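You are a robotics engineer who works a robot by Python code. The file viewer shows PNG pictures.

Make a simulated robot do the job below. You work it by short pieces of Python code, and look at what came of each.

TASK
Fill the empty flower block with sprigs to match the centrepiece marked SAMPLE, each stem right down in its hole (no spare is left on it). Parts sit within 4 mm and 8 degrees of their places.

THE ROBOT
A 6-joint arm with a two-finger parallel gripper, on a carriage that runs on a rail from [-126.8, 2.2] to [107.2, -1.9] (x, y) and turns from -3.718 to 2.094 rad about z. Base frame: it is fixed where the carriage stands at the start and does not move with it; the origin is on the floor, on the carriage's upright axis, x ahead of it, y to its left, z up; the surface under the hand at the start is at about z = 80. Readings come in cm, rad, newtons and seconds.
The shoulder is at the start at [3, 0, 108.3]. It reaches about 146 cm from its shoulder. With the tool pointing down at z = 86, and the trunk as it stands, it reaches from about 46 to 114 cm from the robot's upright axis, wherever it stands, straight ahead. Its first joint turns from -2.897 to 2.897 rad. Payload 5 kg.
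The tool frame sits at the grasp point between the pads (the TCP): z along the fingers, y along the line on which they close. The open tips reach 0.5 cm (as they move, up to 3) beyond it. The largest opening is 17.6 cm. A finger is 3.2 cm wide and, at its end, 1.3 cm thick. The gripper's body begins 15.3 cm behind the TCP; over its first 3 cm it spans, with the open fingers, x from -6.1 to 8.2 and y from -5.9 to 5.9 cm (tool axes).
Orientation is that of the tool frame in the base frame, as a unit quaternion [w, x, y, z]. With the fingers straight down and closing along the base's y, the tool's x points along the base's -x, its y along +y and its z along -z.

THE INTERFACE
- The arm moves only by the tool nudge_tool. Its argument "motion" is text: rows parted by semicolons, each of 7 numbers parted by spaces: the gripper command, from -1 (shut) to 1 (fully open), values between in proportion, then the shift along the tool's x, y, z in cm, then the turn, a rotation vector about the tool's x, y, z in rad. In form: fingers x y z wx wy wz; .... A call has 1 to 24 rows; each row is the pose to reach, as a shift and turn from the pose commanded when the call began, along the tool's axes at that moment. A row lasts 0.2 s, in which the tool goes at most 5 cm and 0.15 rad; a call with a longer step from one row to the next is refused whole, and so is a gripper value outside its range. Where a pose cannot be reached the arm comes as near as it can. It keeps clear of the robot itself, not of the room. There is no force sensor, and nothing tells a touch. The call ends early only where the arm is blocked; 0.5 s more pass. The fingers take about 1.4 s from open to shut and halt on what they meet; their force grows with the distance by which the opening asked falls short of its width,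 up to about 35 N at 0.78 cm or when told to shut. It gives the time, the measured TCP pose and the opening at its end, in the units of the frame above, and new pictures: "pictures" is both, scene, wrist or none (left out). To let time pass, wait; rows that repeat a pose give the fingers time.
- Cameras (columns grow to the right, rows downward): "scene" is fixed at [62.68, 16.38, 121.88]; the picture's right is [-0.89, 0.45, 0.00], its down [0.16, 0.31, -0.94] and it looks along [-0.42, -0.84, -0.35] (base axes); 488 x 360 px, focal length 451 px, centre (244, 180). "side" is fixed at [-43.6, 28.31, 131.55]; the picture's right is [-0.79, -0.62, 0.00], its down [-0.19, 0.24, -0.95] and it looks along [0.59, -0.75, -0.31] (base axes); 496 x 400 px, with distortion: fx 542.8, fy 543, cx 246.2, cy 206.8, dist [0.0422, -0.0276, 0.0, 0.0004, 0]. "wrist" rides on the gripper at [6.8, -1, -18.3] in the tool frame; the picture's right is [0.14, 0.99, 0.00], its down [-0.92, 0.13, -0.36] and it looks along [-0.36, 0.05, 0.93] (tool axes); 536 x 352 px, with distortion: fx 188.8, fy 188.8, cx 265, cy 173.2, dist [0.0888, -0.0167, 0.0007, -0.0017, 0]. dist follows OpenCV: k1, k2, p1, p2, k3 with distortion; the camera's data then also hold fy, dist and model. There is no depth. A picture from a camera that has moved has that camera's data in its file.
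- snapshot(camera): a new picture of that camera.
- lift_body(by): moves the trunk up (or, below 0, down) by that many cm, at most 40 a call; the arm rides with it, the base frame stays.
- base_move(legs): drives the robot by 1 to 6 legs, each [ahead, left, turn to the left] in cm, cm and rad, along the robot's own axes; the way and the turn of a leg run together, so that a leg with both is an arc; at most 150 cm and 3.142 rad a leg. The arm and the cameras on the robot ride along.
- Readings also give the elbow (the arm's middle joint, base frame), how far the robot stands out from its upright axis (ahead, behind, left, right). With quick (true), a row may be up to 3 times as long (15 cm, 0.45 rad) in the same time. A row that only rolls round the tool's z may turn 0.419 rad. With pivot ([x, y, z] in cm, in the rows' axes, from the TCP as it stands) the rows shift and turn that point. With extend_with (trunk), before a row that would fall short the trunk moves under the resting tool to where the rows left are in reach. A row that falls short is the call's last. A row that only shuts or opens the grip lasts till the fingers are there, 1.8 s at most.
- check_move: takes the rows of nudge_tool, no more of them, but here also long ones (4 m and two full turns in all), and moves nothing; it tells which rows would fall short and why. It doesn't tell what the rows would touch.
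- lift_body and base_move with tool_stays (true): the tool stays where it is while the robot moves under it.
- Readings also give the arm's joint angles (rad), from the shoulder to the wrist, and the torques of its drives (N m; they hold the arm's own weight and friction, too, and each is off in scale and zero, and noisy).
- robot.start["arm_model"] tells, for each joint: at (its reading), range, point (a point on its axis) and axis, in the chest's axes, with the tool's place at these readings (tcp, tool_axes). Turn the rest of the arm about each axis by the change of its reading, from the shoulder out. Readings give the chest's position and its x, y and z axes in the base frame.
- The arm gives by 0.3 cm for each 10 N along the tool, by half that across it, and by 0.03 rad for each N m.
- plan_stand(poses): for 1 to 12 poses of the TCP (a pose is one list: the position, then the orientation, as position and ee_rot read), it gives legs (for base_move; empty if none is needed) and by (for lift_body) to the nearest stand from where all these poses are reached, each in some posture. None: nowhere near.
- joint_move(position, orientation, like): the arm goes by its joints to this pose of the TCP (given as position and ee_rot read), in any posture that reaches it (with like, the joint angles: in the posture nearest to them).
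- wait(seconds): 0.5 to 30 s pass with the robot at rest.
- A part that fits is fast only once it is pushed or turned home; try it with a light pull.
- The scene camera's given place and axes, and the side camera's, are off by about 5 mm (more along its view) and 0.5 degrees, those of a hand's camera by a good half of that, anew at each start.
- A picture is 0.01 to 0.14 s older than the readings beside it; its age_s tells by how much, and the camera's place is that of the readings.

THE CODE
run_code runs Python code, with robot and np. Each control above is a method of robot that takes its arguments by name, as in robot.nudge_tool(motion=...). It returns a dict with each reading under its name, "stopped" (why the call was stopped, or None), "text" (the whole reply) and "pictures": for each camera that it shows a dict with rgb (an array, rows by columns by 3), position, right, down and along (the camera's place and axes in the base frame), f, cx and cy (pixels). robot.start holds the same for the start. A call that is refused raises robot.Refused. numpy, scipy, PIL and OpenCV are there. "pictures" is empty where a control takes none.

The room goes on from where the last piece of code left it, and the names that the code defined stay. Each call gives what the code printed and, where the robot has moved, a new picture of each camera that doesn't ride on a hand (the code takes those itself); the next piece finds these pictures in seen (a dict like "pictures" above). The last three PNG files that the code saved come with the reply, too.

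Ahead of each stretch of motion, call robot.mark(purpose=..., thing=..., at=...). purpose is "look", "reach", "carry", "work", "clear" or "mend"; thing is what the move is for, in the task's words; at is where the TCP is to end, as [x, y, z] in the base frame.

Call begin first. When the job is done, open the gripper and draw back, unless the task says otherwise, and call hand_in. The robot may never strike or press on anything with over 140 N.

Request:
begin()

```text
The code runs in /workdir/runs/start0.
t: 0.0
position: [2.55, -64.03, 116.15]
ee_rot: [0.0, 0.0, 1.0, 0.0]
grip_width: 17.62
joint angles: [1.576, 0.265, 0.0, 1.848, 0.0, 1.028, -1.576]
joint torques: [0.01, -45.79, -4.61, -23.91, -0.65, -0.02, -0.27]
elbow: [2.82, -21.26, 170.11]
trunk travel left (down, up): [-5.0, 30.0]
robot x, y, heading: [-0.09, -0.53, -0.003]
stands out: [130.4, 150.0, 32.6, 76.0]
chest position: [-0.03, -0.01, 108.26]
chest axes: [[1.0, 0.0, 0.0], [0.0, 1.0, 0.0], [0.0, 0.0, 1.0]]
at 0 s; pictures: scene, side
```

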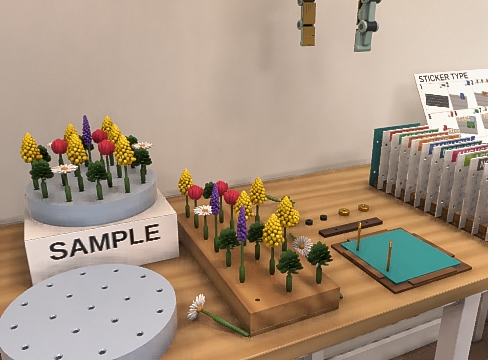

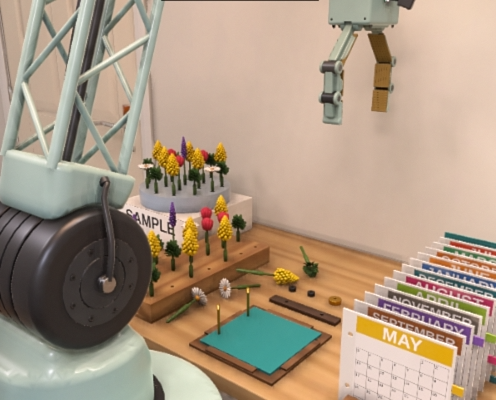

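```python
import cv2, json
from PIL import Image
print({k:(v if k!='pictures' else list(v.keys())) for k,v in robot.start.items() if k!='text'})
def save(name,rgb,s=3,box=None):
    im=Image.fromarray(rgb.astype(np.uint8))
    if box: im=im.crop(box)
    im=im.resize((im.width*s,im.height*s),Image.LANCZOS); im.save(name)
r=robot.snapshot(camera='wrist')
print(r['text'])
W0=r['pictures']['wrist']
print({k:v for k,v in W0.items() if k!='rgb'})
S0=robot.start['pictures']['scene']; D0=robot.start['pictures']['side']
print({k:v for k,v in S0.items() if k!='rgb'})
print({k:v for k,v in D0.items() if k!='rgb'})
save('w0.png',W0['rgb'],3);save('s0.png',S0['rgb'],3);save('d0.png',D0['rgb'],3)
```

```text
{'stopped': None, 't': 0.0, 'position': [2.55, -64.03, 116.15], 'ee_rot': [0.0, 0.0, 1.0, 0.0], 'grip_width': 17.62, 'joint angles': [1.576, 0.265, 0.0, 1.848, 0.0, 1.028, -1.576], 'joint torques': [0.01, -45.79, -4.61, -23.91, -0.65, -0.02, -0.27], 'elbow': [2.82, -21.26, 170.11], 'trunk travel left (down, up)': [-5.0, 30.0], 'robot x, y, heading': [-0.09, -0.53, -0.003], 'stands out': [130.4, 150.0, 32.6, 76.0], 'chest position': [-0.03, -0.01, 108.26], 'chest axes': [[1.0, 0.0, 0.0], [0.0, 1.0, 0.0], [0.0, 0.0, 1.0]], 'pictures': ['scene', 'wrist', 'side'], 'arm_model': {'at': [1.5769, 0.26494, 0.0, 1.84813, -0.00017, 1.0287, -1.57673], 'range': [[-2.86234, 2.86234], [-1.46608, 2.05949], [0.0, 0.0], [0.03491, 2.56563], [-2.86234, 2.86234], [-2.00713, 2.00713], [-3.00197, 3.00197]], 'point': [[3.0, 0.0, -17.8], [3.0, 0.0, 0.0], [2.97, -5.1, 18.81], [2.87, -21.35, 61.52], [2.78, -36.56, 57.6], [2.61, -63.96, 41.1], [2.61, -63.96, 34.1]], 'axis': [[0.0, 0.0, -1.0], [1.0, -0.0061, 0.0], [0.0, 0.0, 0.0], [1.0, -0.0061, 0.0], [-0.0052, -0.8566, -0.516], [1.0, -0.006, -0.0001], [-0.0001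, 0.0, -1.0]], 'slides': [False, False, False, False, False, False, False], 'tcp': [2.61, -63.97, 7.8], 'tool_axes': [[-1.0, 0.0001, 0.0001], [0.0001, 1.0, 0.0], [-0.0001, 0.0, -1.0]]}}
taken
{'position': array([ -4.34, -64.86, 134.44]), 'right': array([-1.375e-01,  9.905e-01, -2.000e-04]), 'down': array([0.9231, 0.1283, 0.3624]), 'along': array([ 0.359 ,  0.0496, -0.9321]), 'f': 188.8, 'cx': 265.0, 'cy': 173.2, 'fy': 188.8, 'dist': array([ 0.0888, -0.0167,  0.0007, -0.0017,  0.    ]), 'model': 'radial', 'age_s': 0.119}
{'position': array([ 62.68,  16.38, 121.88]), 'right': array([-0.8934,  0.4492,  0.    ]), 'down': array([ 0.1573,  0.3128, -0.9367]), 'along': array([-0.4208, -0.8369, -0.3501]), 'f': 451.2, 'cx': 244.0, 'cy': 180.0, 'age_s': 0.117}
{'position': array([-43.6 ,  28.31, 131.55]), 'right': array([-0.7851, -0.6194,  0.    ]), 'down': array([-0.1918,  0.2431, -0.9508]), 'along': array([ 0.589 , -0.7465, -0.3097]), 'f': 542.8, 'cx': 246.2, 'cy': 206.8, 'fy': 543.0, 'dist': array([ 0.0422, -0.0276,  0.    ,  0.0004,  0.    ]), 'model': 'radial', 'age_s': 0.117}
at 0 s; pictures: w0.png, s0.png, d0.png
```

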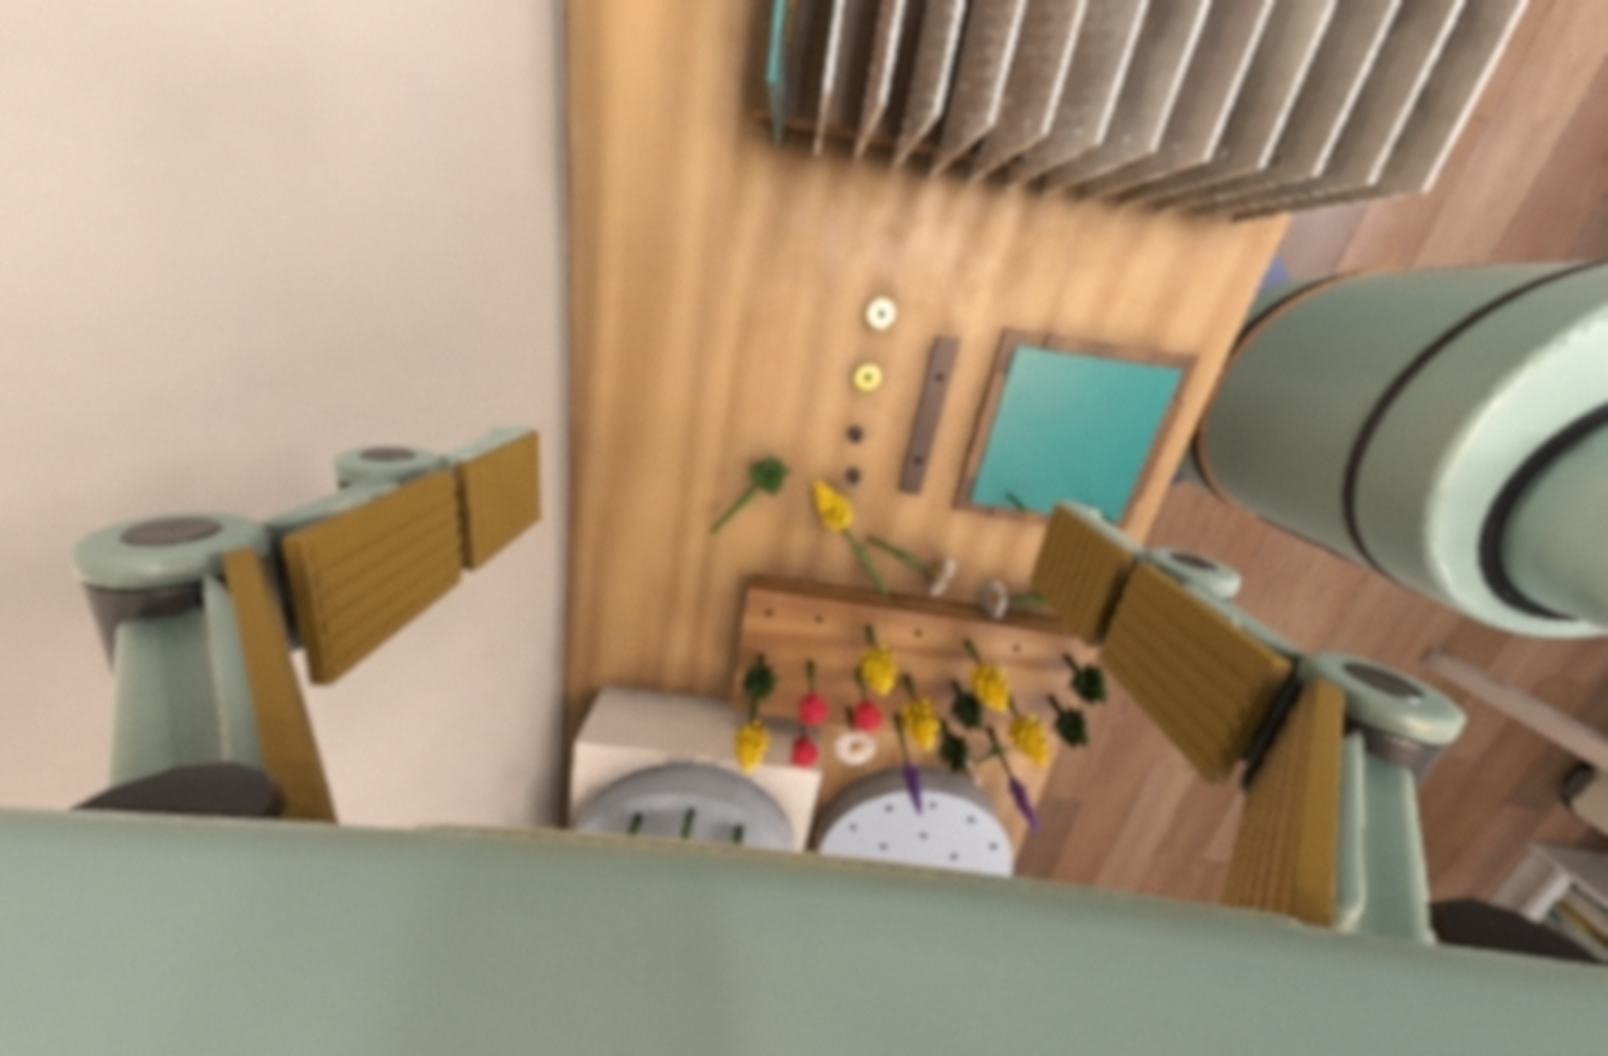

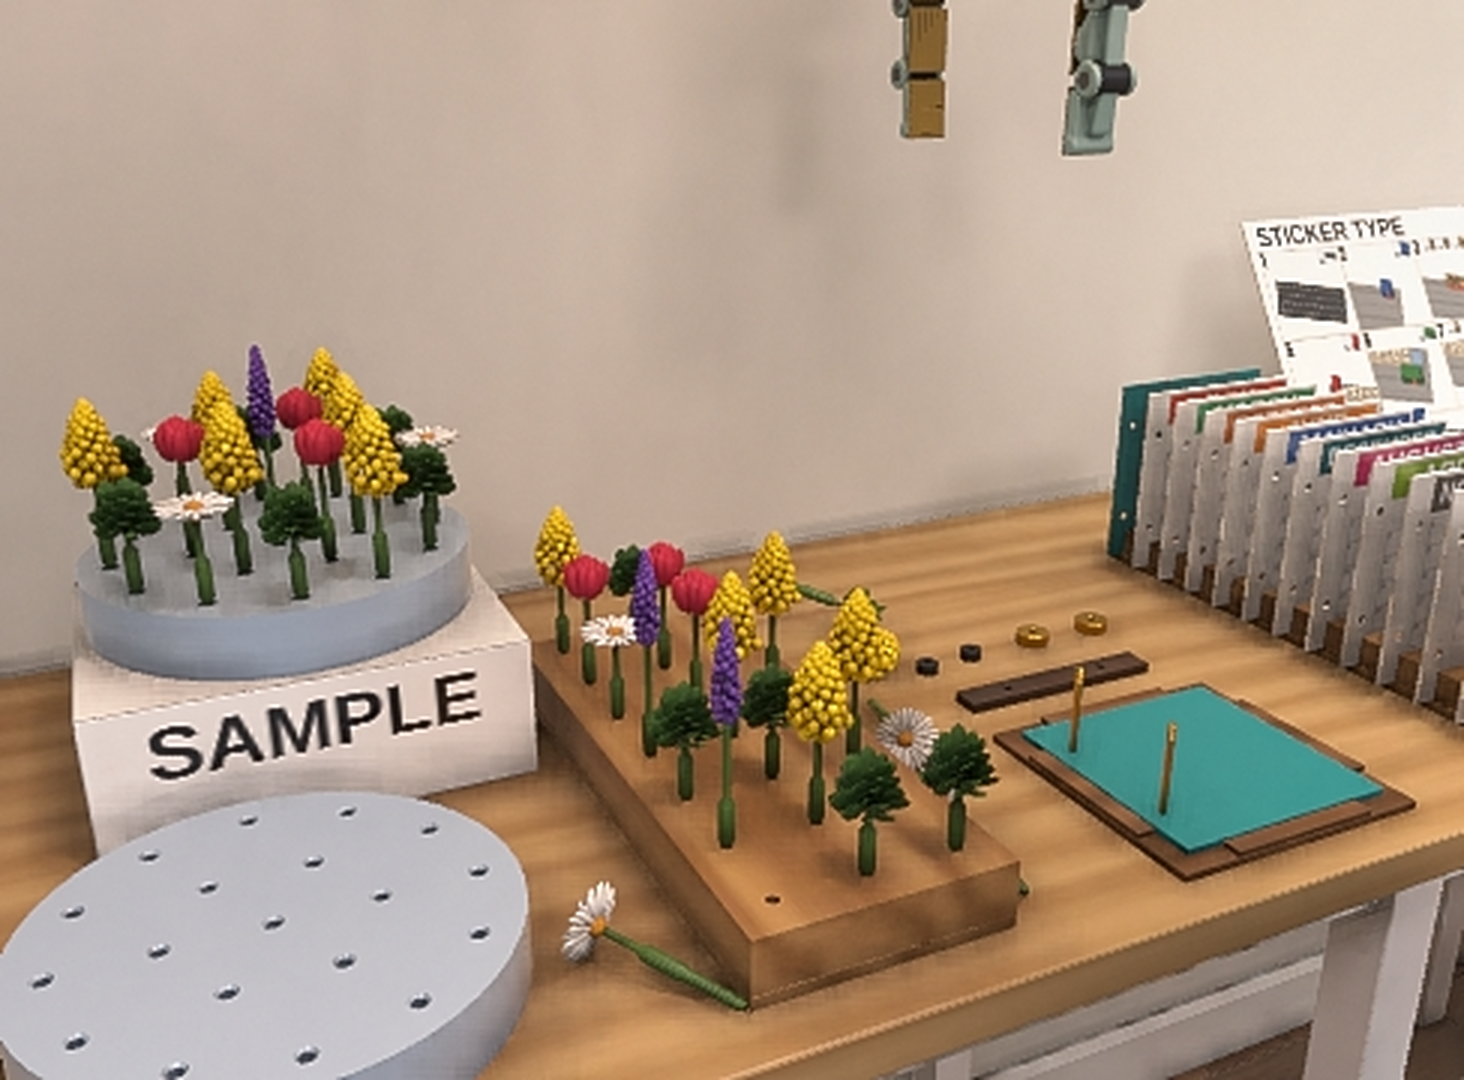

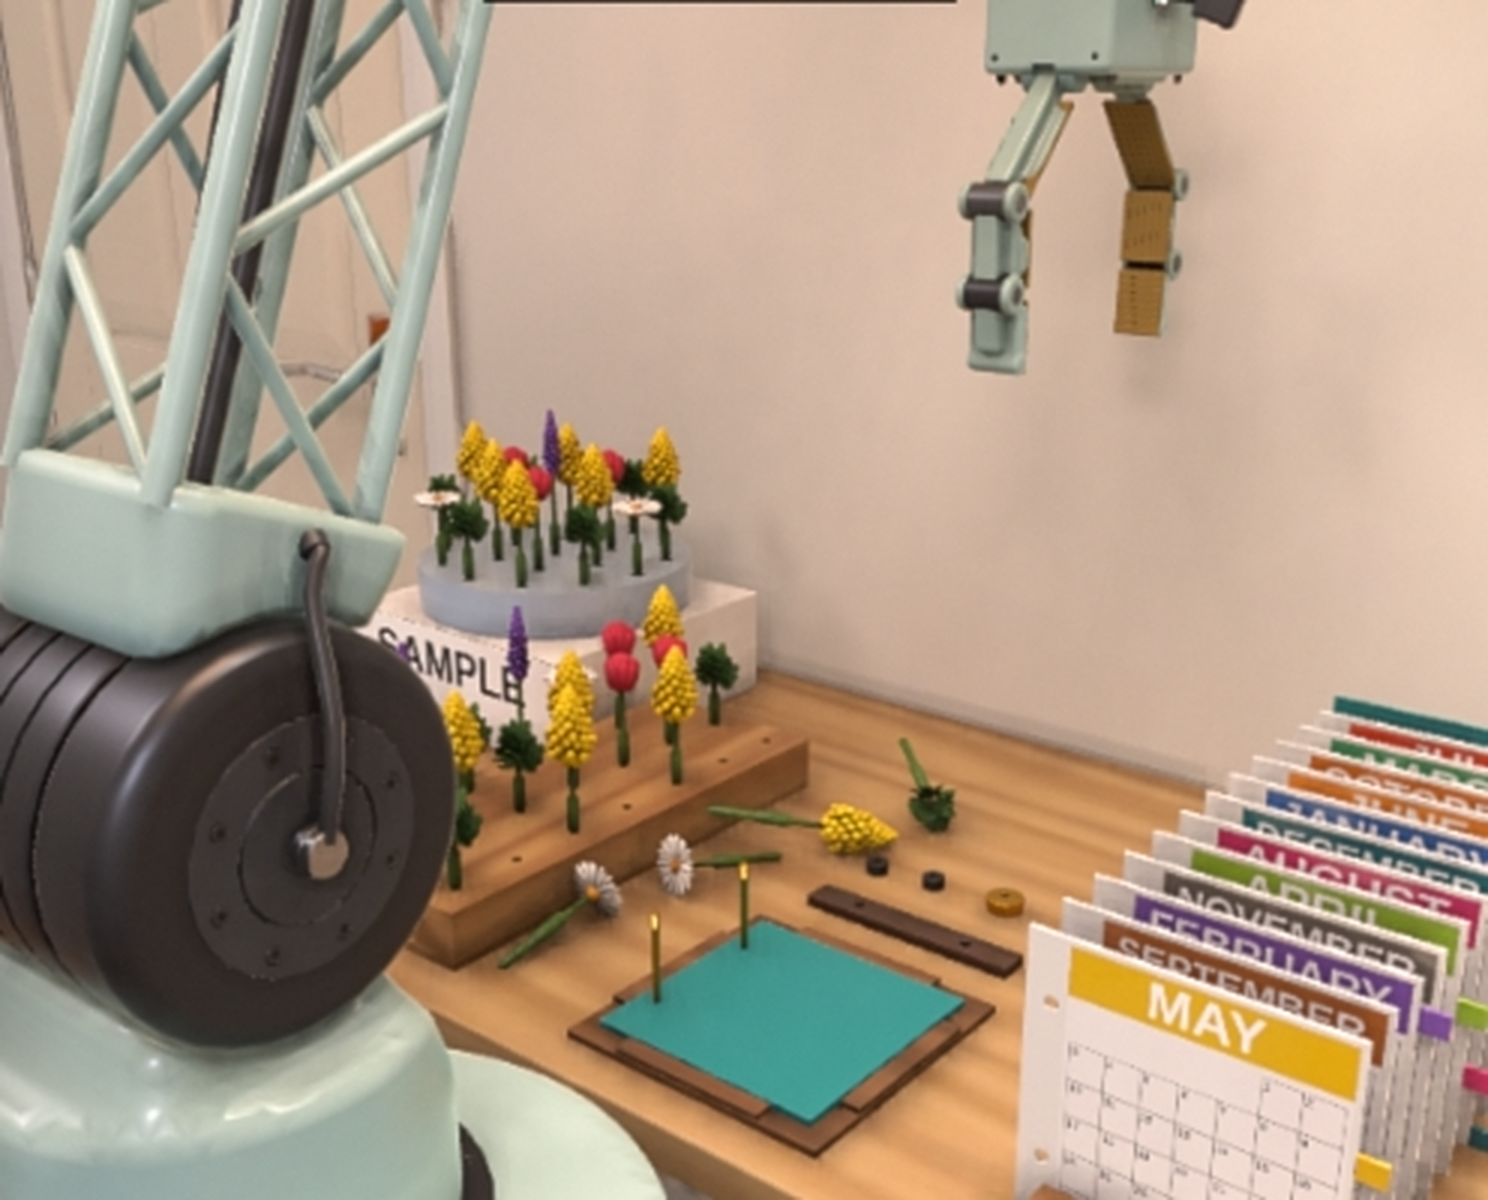

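```python
def snap(cam,n=1):
    ps=[robot.snapshot(camera=cam)['pictures'][cam] for _ in range(n)]
    p=dict(ps[-1]); p['rgb']=np.mean([q['rgb'].astype(float) for q in ps],0).round().astype(np.uint8)
    return p
S0=snap('scene',6);D0=snap('side',6);W0=snap('wrist',6)
from PIL import ImageDraw
def zoom(name,p,box,s,pts=None,grid=10,col=(0,255,255)):
    rgb=p['rgb'] if isinstance(p,dict) else p
    im=Image.fromarray(rgb.astype(np.uint8)).crop(box)
    im=im.resize((im.width*s,im.height*s),Image.BICUBIC)
    d=ImageDraw.Draw(im)
    if grid:
        for u in range((box[0]+grid-1)//grid*grid,box[2],grid):
            x=(u-box[0]+.5)*s; d.line([x,0,x,8],fill=(0,0,255)); d.text((x+2,8),str(u),fill=(0,0,255))
        for v in range((box[1]+grid-1)//grid*grid,box[3],grid):
            y=(v-box[1]+.5)*s; d.line([0,y,8,y],fill=(0,0,255)); d.text((10,y-5),str(v),fill=(0,0,255))
    if pts is not None:
        items=pts.items() if isinstance(pts,dict) else enumerate(pts)
        for k,q in items:
            x=(q[0]-box[0]+.5)*s;y=(q[1]-box[1]+.5)*s
            d.line([x-4,y,x+4,y],fill=col);d.line([x,y-4,x,y+4],fill=col)
            if not str(k).startswith('_'): d.text((x+5,y+2),str(k),fill=col)
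    if name: im.save(name)
    return im
zoom('a.png',S0,(10,105,180,240),9)
zoom('b.png',D0,(125,130,255,225),11)
zoom('c.png',S0,(165,160,350,345),8)
```

```text
at 0 s; pictures: a.png, b.png, c.png
```

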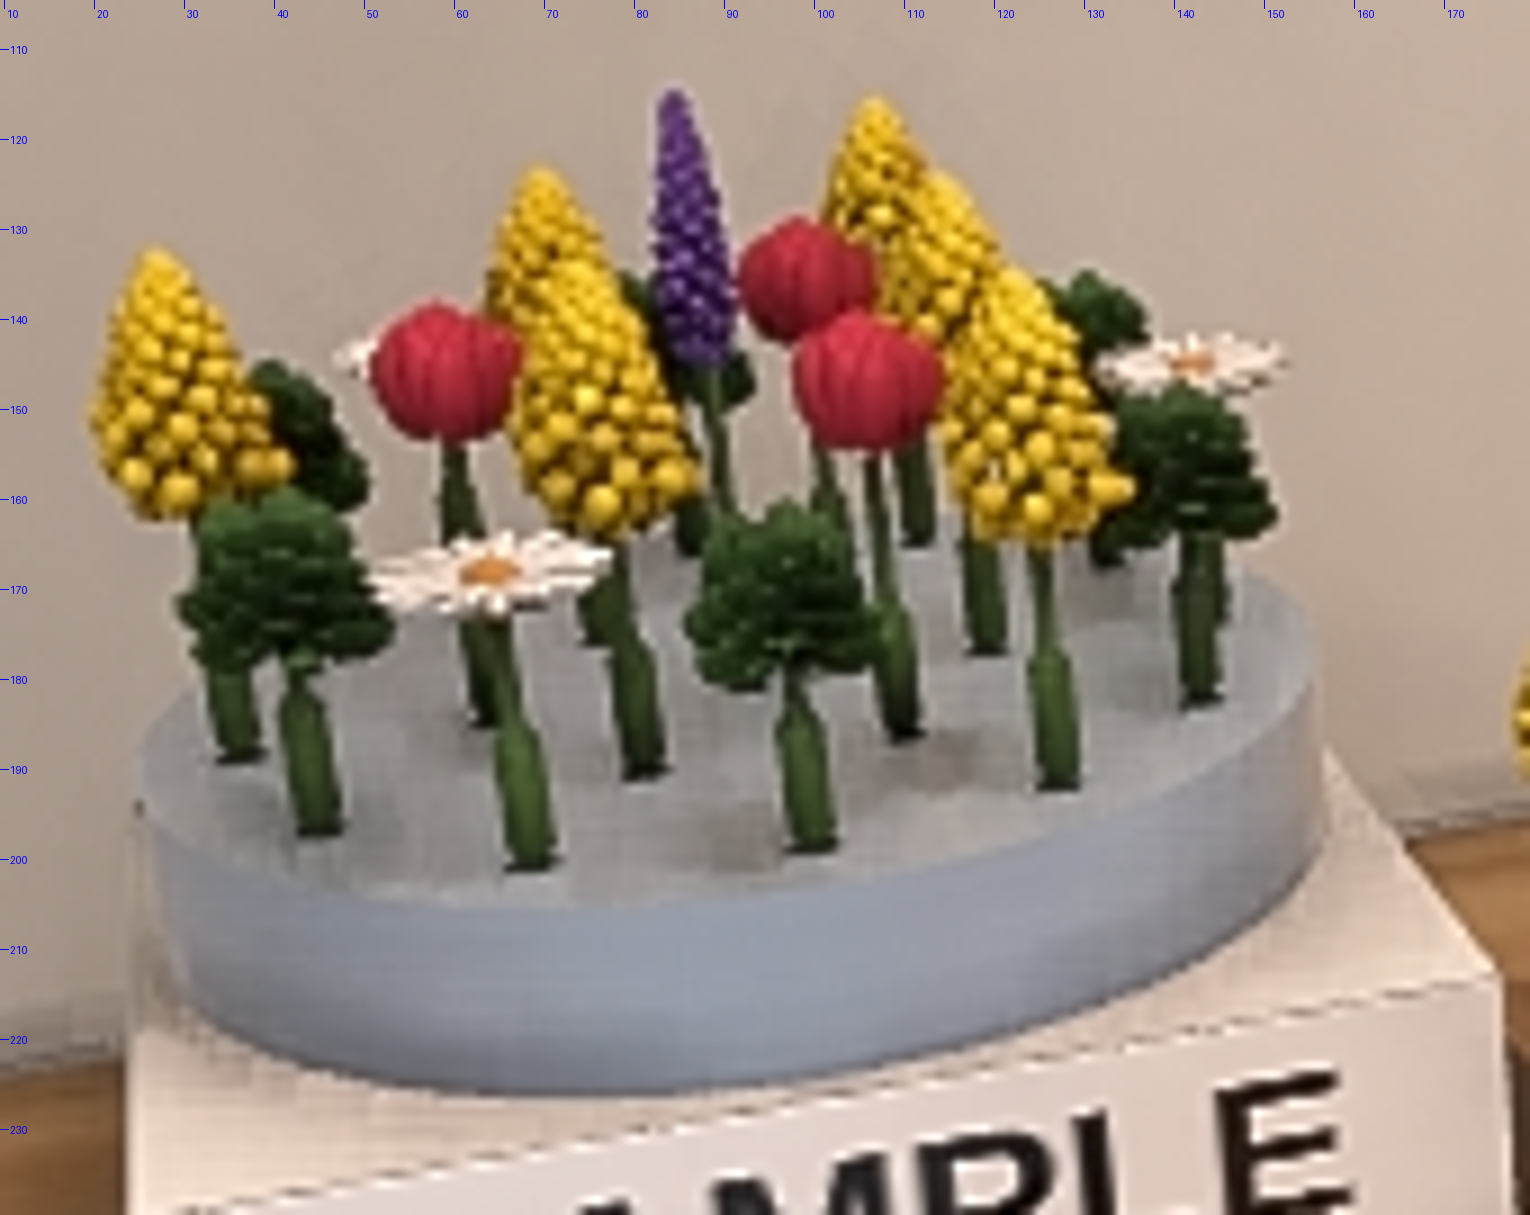

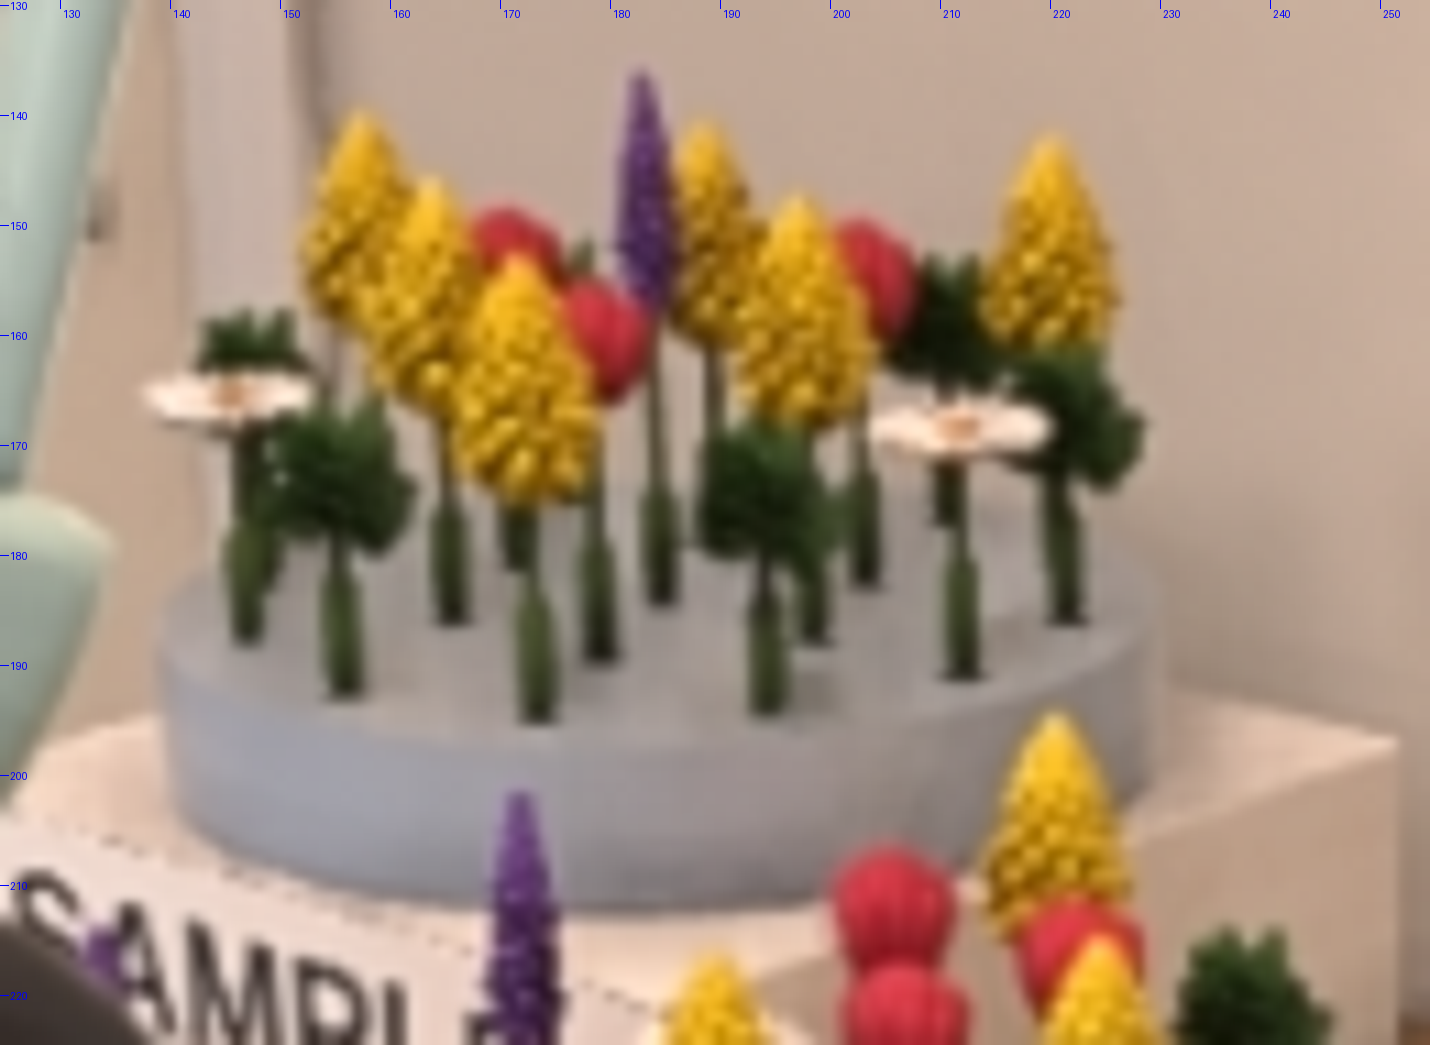

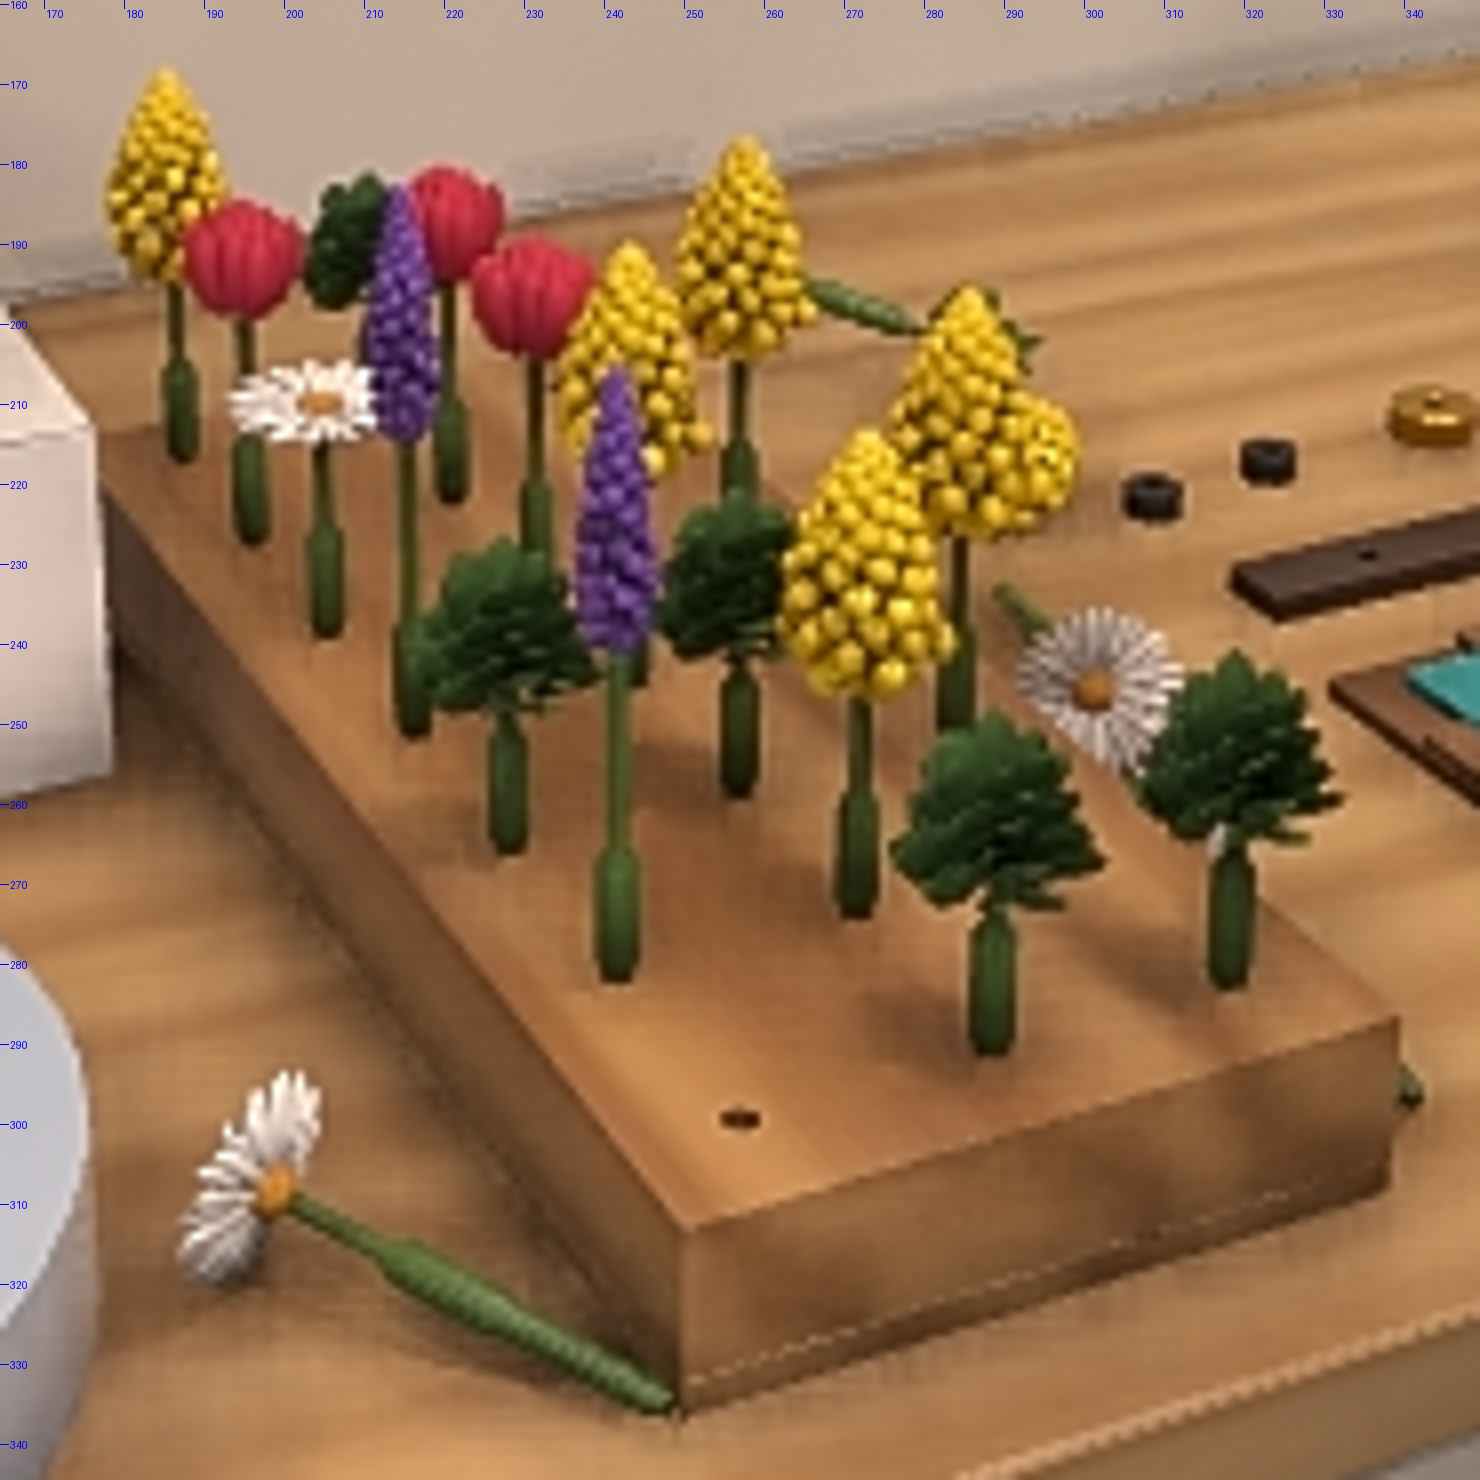

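```python
from scipy.spatial.transform import Rotation as Rot
from scipy.optimize import least_squares
def Kd(p):
    K=np.array([[p['f'],0,p['cx']],[0,p.get('fy',p['f']),p['cy']],[0,0,1.]])
    return K,np.array(p.get('dist',np.zeros(5)),float)
def Rc(p):
    M=np.array([p['right'],p['down'],p['along']],float)
    U,_,V=np.linalg.svd(M); return U@V
def proj(p,X):
    X=np.asarray(X,float); one=X.ndim==1; X=np.atleast_2d(X)
    Y=(X-p['position'])@Rc(p).T
    K,d=Kd(p); x=Y[:,0]/Y[:,2];y=Y[:,1]/Y[:,2];r2=x*x+y*y
    k=1+d[0]*r2+d[1]*r2*r2+d[4]*r2**3
    xd=x*k+2*d[2]*x*y+d[3]*(r2+2*x*x); yd=y*k+d[2]*(r2+2*y*y)+2*d[3]*x*y
    uv=np.stack([K[0,0]*xd+K[0,2],K[1,1]*yd+K[1,2]],1)
    return uv[0] if one else uv
def ray(p,uv):
    K,d=Kd(p)
    n=cv2.undistortPointsIter(np.array([[uv]],float),K,d,None,None,(3,50,1e-9))[0,0]
    v=Rc(p).T@np.array([n[0],n[1],1.]); return v/np.linalg.norm(v)
def onz(p,uv,z):
    v=ray(p,uv); return p['position']+v*(z-p['position'][2])/v[2]
def tri(*obs):
    A=np.zeros((3,3));b=np.zeros(3)
    for p,uv in obs:
        v=ray(p,uv);M=np.eye(3)-np.outer(v,v);A+=M;b+=M@p['position']
    X=np.linalg.solve(A,b)
    return X,[np.round(proj(p,X)-np.array(uv),1).tolist() for p,uv in obs]
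np.set_printoptions(precision=2,suppress=True,linewidth=160)
zoom('a.png',D0,(125,190,330,335),7)
zoom('b.png',W0,(180,140,390,300),7)
zoom('c.png',S0,(0,250,190,360),8)
```

```text
at 0 s; pictures: a.png, b.png, c.png
```

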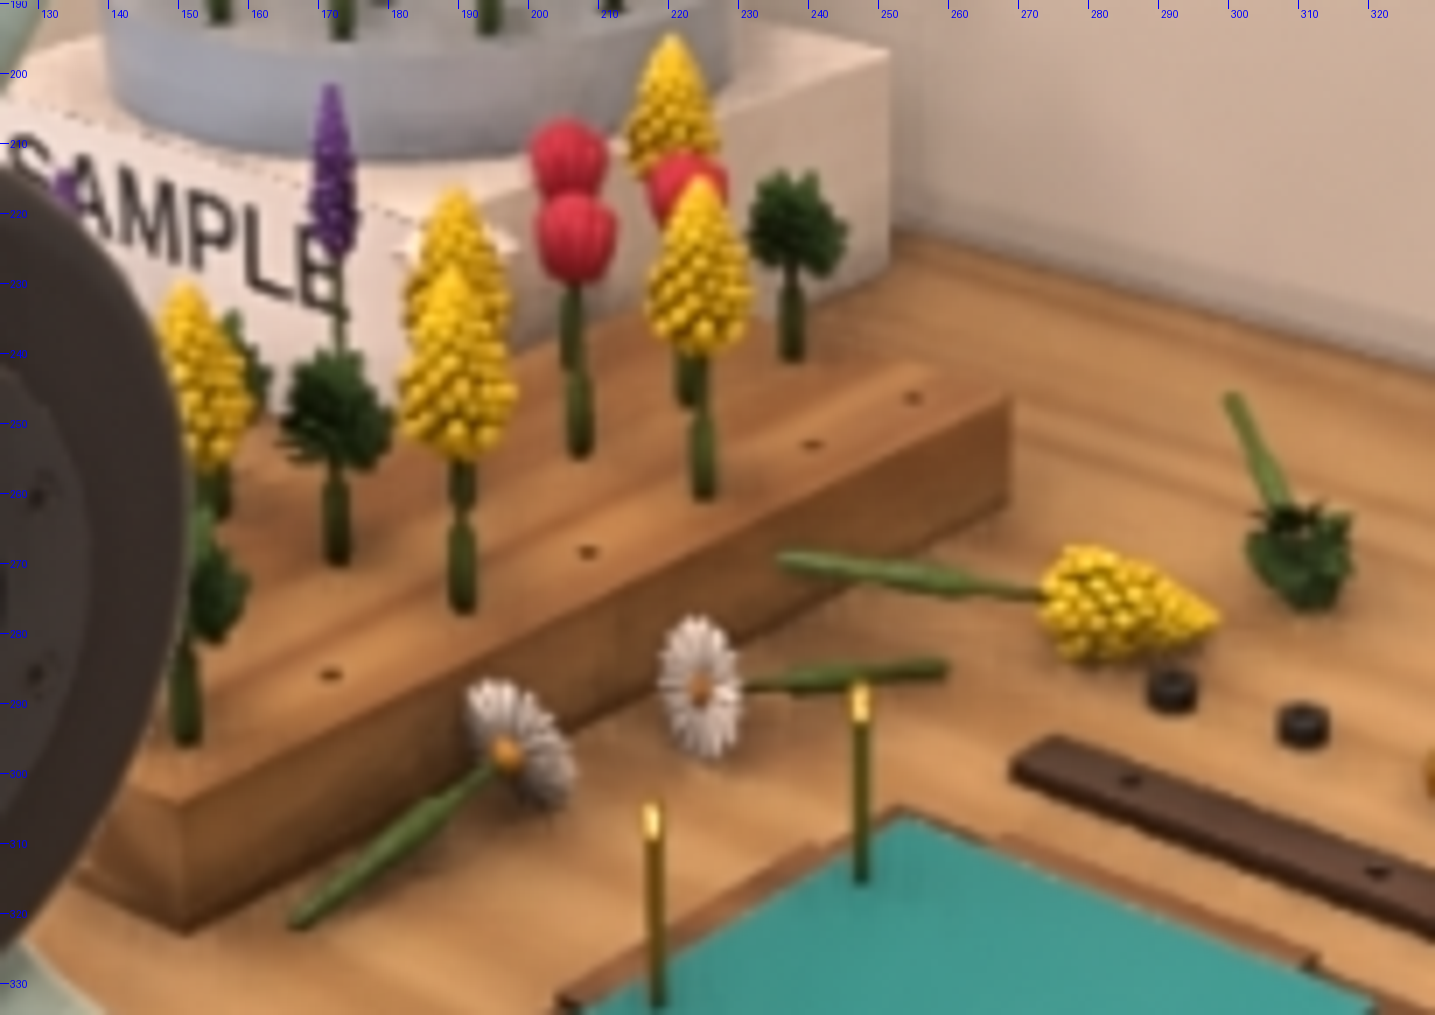

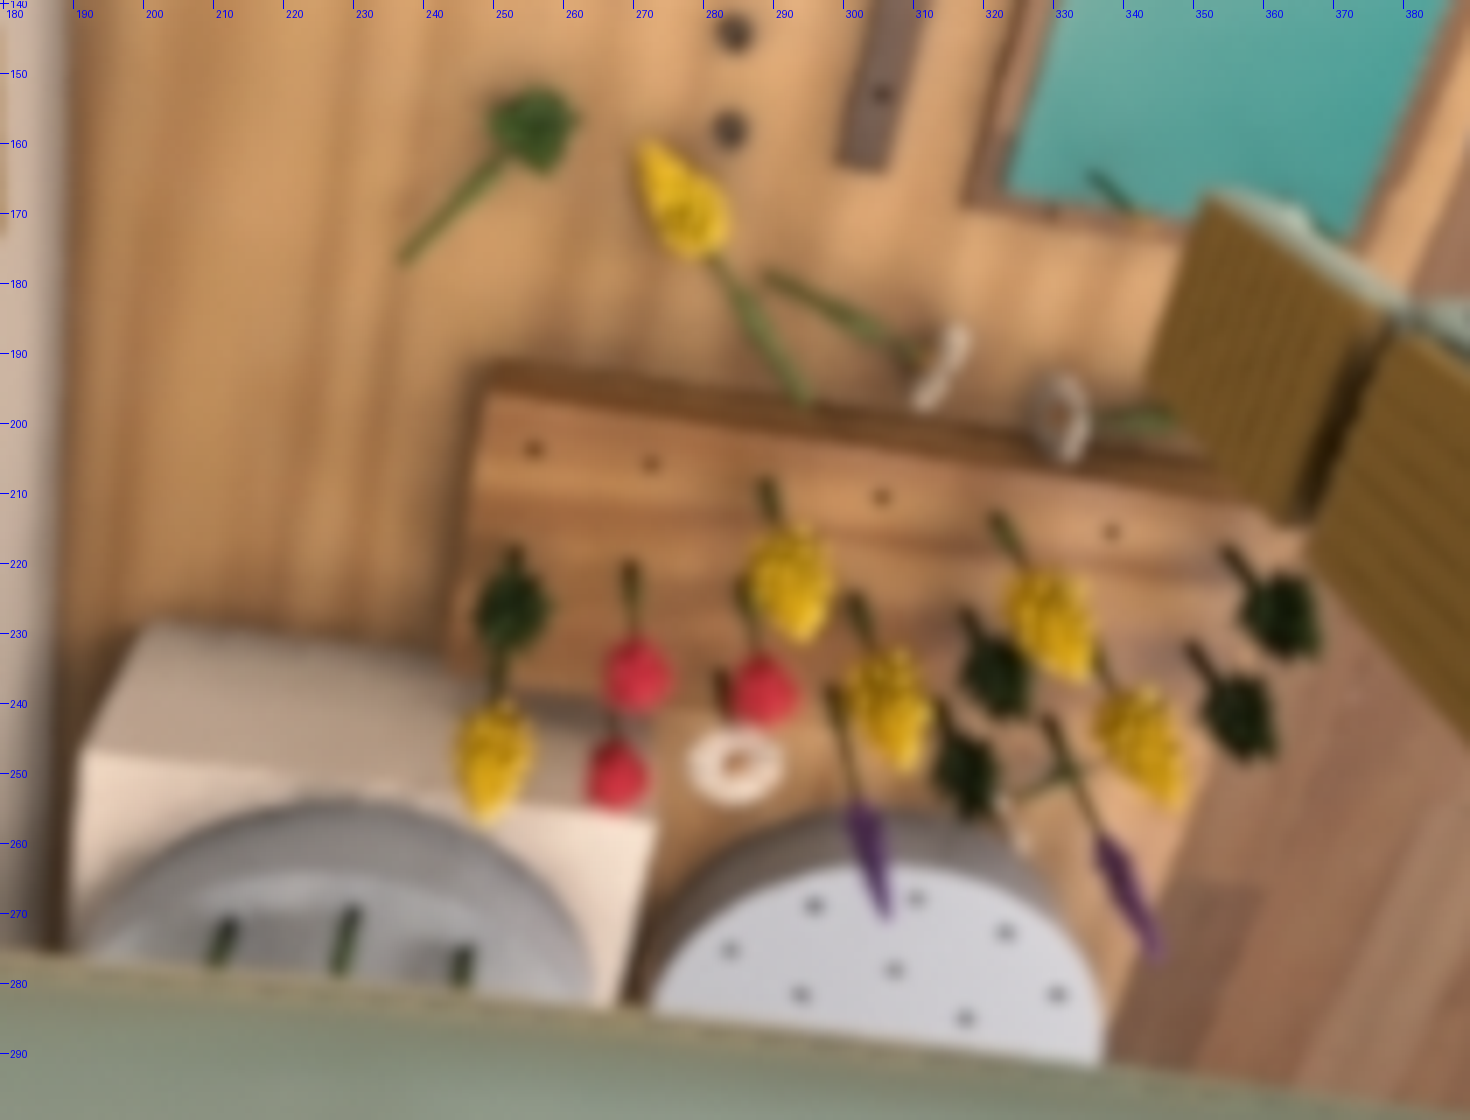

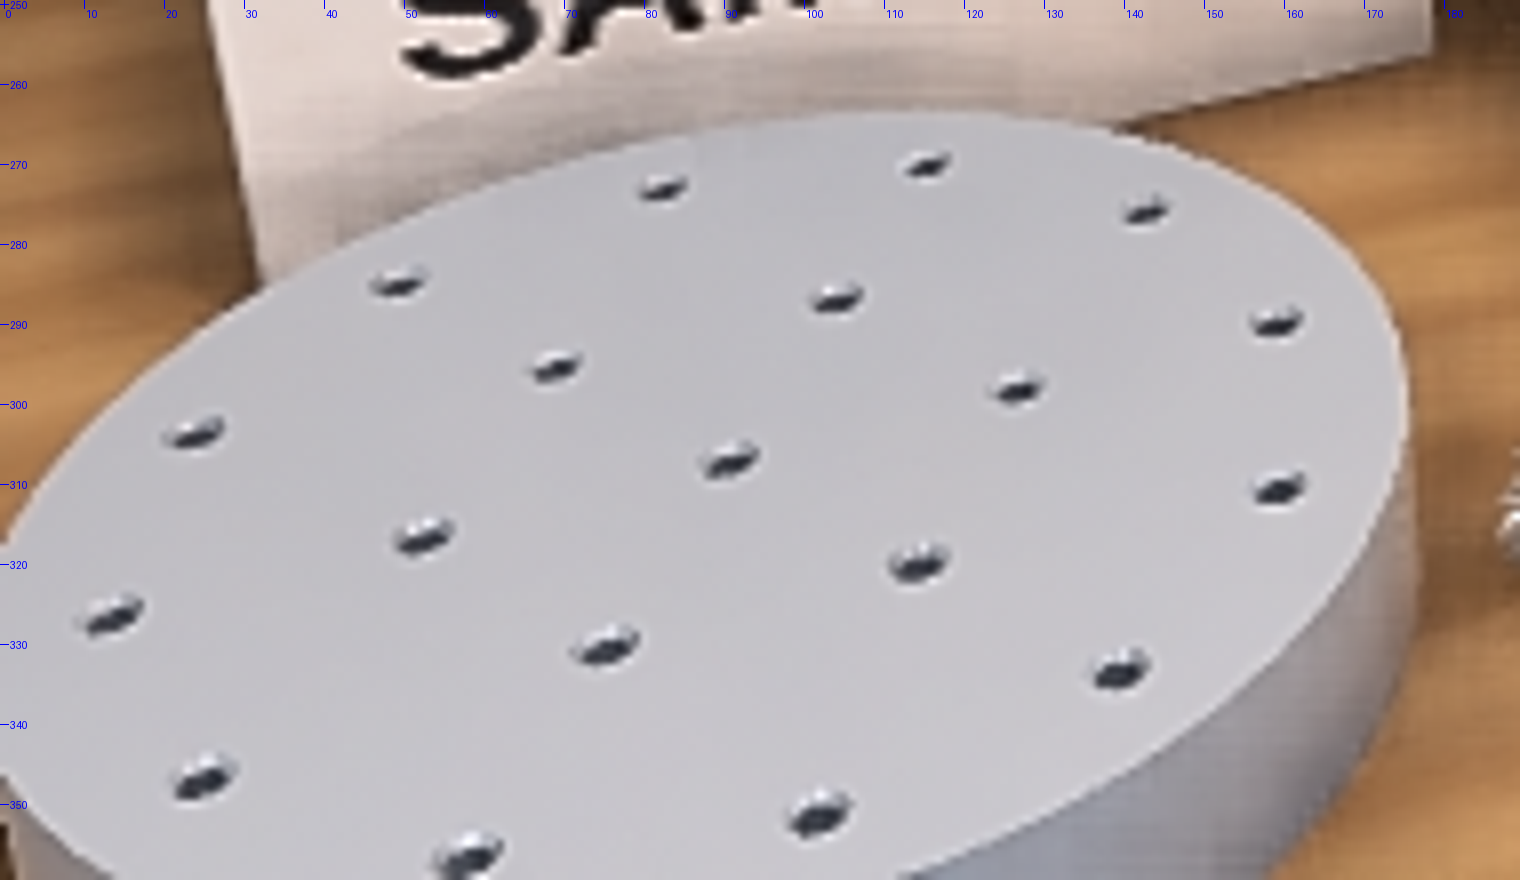

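```python
def Z(box,s): return lambda x,y:(x/s+box[0]-.5,y/s+box[1]-.5)
sc=Z((165,160),8); sd=Z((125,190),7); wr=Z((180,140),7); sb=Z((0,250),8); ss=Z((10,105),9); ds=Z((125,130),11)
pairs={'A0top':(sc(167,68),sd(671,34)),'A3top':(sc(397,186),sd(331,85)),'A5top':(sc(617,366),sd(66,172)),'C2top':(sc(745,136),sd(702,175)),
'B3top':(sc(629,241),sd(456,187)),'C4top':(sc(969,287),sd(452,264)),'B5top':(sc(869,430),sd(185,283)),'A1red':(sc(243,260),sd(568,158)),'B2red':(sc(533,298),sd(577,238)),
'B1':(sc(453,498),sd(688,403)),'B4':(sc(739,792),sd(338,561)),'C6':(sc(1228,984),sd(187,741)),'corner':(sc(1398,1016),sd(182,803)),'cornerb':(sc(1392,1188),sd(186,934)),
'nut1':(sc(1153,497),sd(1172,690)),'nut2':(sc(1268,461),sd(1303,725)),'daisyc':(sc(1095,688),sd(702,686)),
'Spurple':(ss(674,90),ds(642,70)),'Sdaisy1':(ss(1190,362),ds(958,427)),'Sdaisy2':(ss(488,572),ds(232,396)),'Sy1':(ss(1010,266),ds(519,254)),'Sy1b':(ss(1058,785),ds(538,717)),'Sg':(ss(810,847),ds(345,693))}
for k,(a,b) in pairs.items():
    X,e=tri((S0,a),(D0,b)); print(k,X,e)
bl=[(663,188),(927,165),(1146,211),(1277,323),(1279,488),(1121,671),(819,815),(468,856),(204,778),(112,617),(195,434),(398,283),(836,297),(1017,388),(919,564),(606,647),(424,537),(555,367),(730,461)]
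for q in bl: print(onz(S0,sb(*q),84))
for q in [(730,950),(814,905),(917,899),(1006,933),(1058,994),(801,994),(894,970),(965,1018)]: print('w',onz(W0,wr(*q),84))
```

```text
A0top [ 35.86 -62.45  94.44] [[-0.9, -4.5], [-0.7, 3.7]]
A3top [ 36.25 -47.33  96.47] [[-0.9, -4.5], [-0.8, 3.5]]
A5top [ 36.34 -37.1   96.48] [[-1.1, -4.9], [-1.0, 3.5]]
C2top [ 25.69 -52.04  94.44] [[-1.0, -4.8], [-1.0, 4.2]]
B3top [ 31.05 -47.2   94.38] [[-0.9, -4.3], [-0.9, 3.5]]
C4top [ 26.05 -41.78  94.55] [[-1.2, -5.3], [-1.2, 4.4]]
B5top [ 31.3  -36.76  94.37] [[-1.2, -5.0], [-1.2, 3.8]]
A1red [ 36.   -57.36  91.38] [[-1.0, -4.9], [-1.0, 4.0]]
B2red [ 30.97 -52.25  91.28] [[-1.0, -4.5], [-1.0, 3.8]]
B1 [ 30.91 -57.19  84.21] [[-1.0, -4.5], [-1.1, 3.8]]
B4 [ 31.26 -41.82  84.14] [[-1.3, -5.2], [-1.6, 4.1]]
C6 [ 26.37 -31.43  84.12] [[-1.8, -5.6], [-2.1, 4.4]]
corner [ 24.1  -29.19  84.03] [[-1.8, -5.5], [-2.1, 4.3]]
cornerb [ 24.07 -29.    80.33] [[-2.0, -5.6], [-2.3, 4.4]]
nut1 [ 11.21 -55.75  80.63] [[-1.1, -4.3], [-1.4, 4.4]]
nut2 [  7.08 -56.28  80.6 ] [[-1.1, -4.2], [-1.4, 4.6]]
daisyc [ 20.16 -45.15  82.21] [[-1.3, -4.7], [-1.6, 4.2]]
Spurple [ 52.44 -67.67 105.45] [[-1.0, -4.7], [-0.2, 3.4]]
Sdaisy1 [ 42.74 -67.3   98.69] [[-0.8, -4.3], [-0.5, 3.4]]
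Sdaisy2 [ 57.7  -59.44  98.65] [[-1.0, -4.8], [-0.5, 3.2]]
Sy1 [ 47.9  -59.19 103.29] [[-0.9, -4.8], [-0.4, 3.4]]
Sy1b [ 47.98 -59.09  92.91] [[-1.0, -4.8], [-0.8, 3.5]]
Sg [ 52.9  -57.96  92.88] [[-0.9, -4.6], [-0.7, 3.2]]
[ 57.91 -48.71  84.  ]
[ 53.18 -47.25  84.  ]
[ 49.79 -43.72  84.  ]
[ 48.63 -38.99  84.  ]
[ 50.01 -34.29  84.  ]
[ 53.58 -30.9   84.  ]
[ 58.41 -29.75  84.  ]
[ 63.16 -31.18  84.  ]
[ 66.54 -34.72  84.  ]
[ 67.7  -39.45  84.  ]
[ 66.31 -44.17  84.  ]
[ 62.77 -47.53  84.  ]
[ 55.63 -43.43  84.  ]
[ 53.31 -39.12  84.  ]
[ 55.86 -34.99  84.  ]
[ 60.72 -35.13  84.  ]
[ 63.04 -39.38  84.  ]
[ 60.51 -43.45  84.  ]
[ 58.18 -39.22  84.  ]
w [ 52.31 -50.3   84.  ]
w [ 48.84 -46.67  84.  ]
w [ 47.69 -41.74  84.  ]
w [ 49.09 -36.97  84.  ]
w [ 52.54 -33.51  84.  ]
w [ 54.63 -46.25  84.  ]
w [ 52.34 -41.92  84.  ]
w [ 54.88 -37.73  84.  ]
at 0 s; pictures: none, as the robot has not moved
```

```python
P0=np.array(robot.start['position']); 
def q2R(q): return Rot.from_quat([q[1],q[2],q[3],q[0]]).as_matrix()
def R2q(R):
    q=Rot.from_matrix(R).as_quat(); return [q[3],q[0],q[1],q[2]]
R0=q2R(robot.start['ee_rot'])
tips={f'{sx}{sy}':P0+R0@np.array([1.6*sx,8.81*sy,0.5]) for sx in(-1,1) for sy in (-1,1)}
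zoom('a.png',S0,(285,0,395,60),13,{k:proj(S0,v) for k,v in tips.items()})
zoom('b.png',D0,(305,0,425,135),10,{k:proj(D0,v) for k,v in tips.items()})
zoom('c.png',W0,(90,120,420,260),5,{k:proj(W0,v) for k,v in tips.items()})
```

```text
at 0 s; pictures: a.png, b.png, c.png
```

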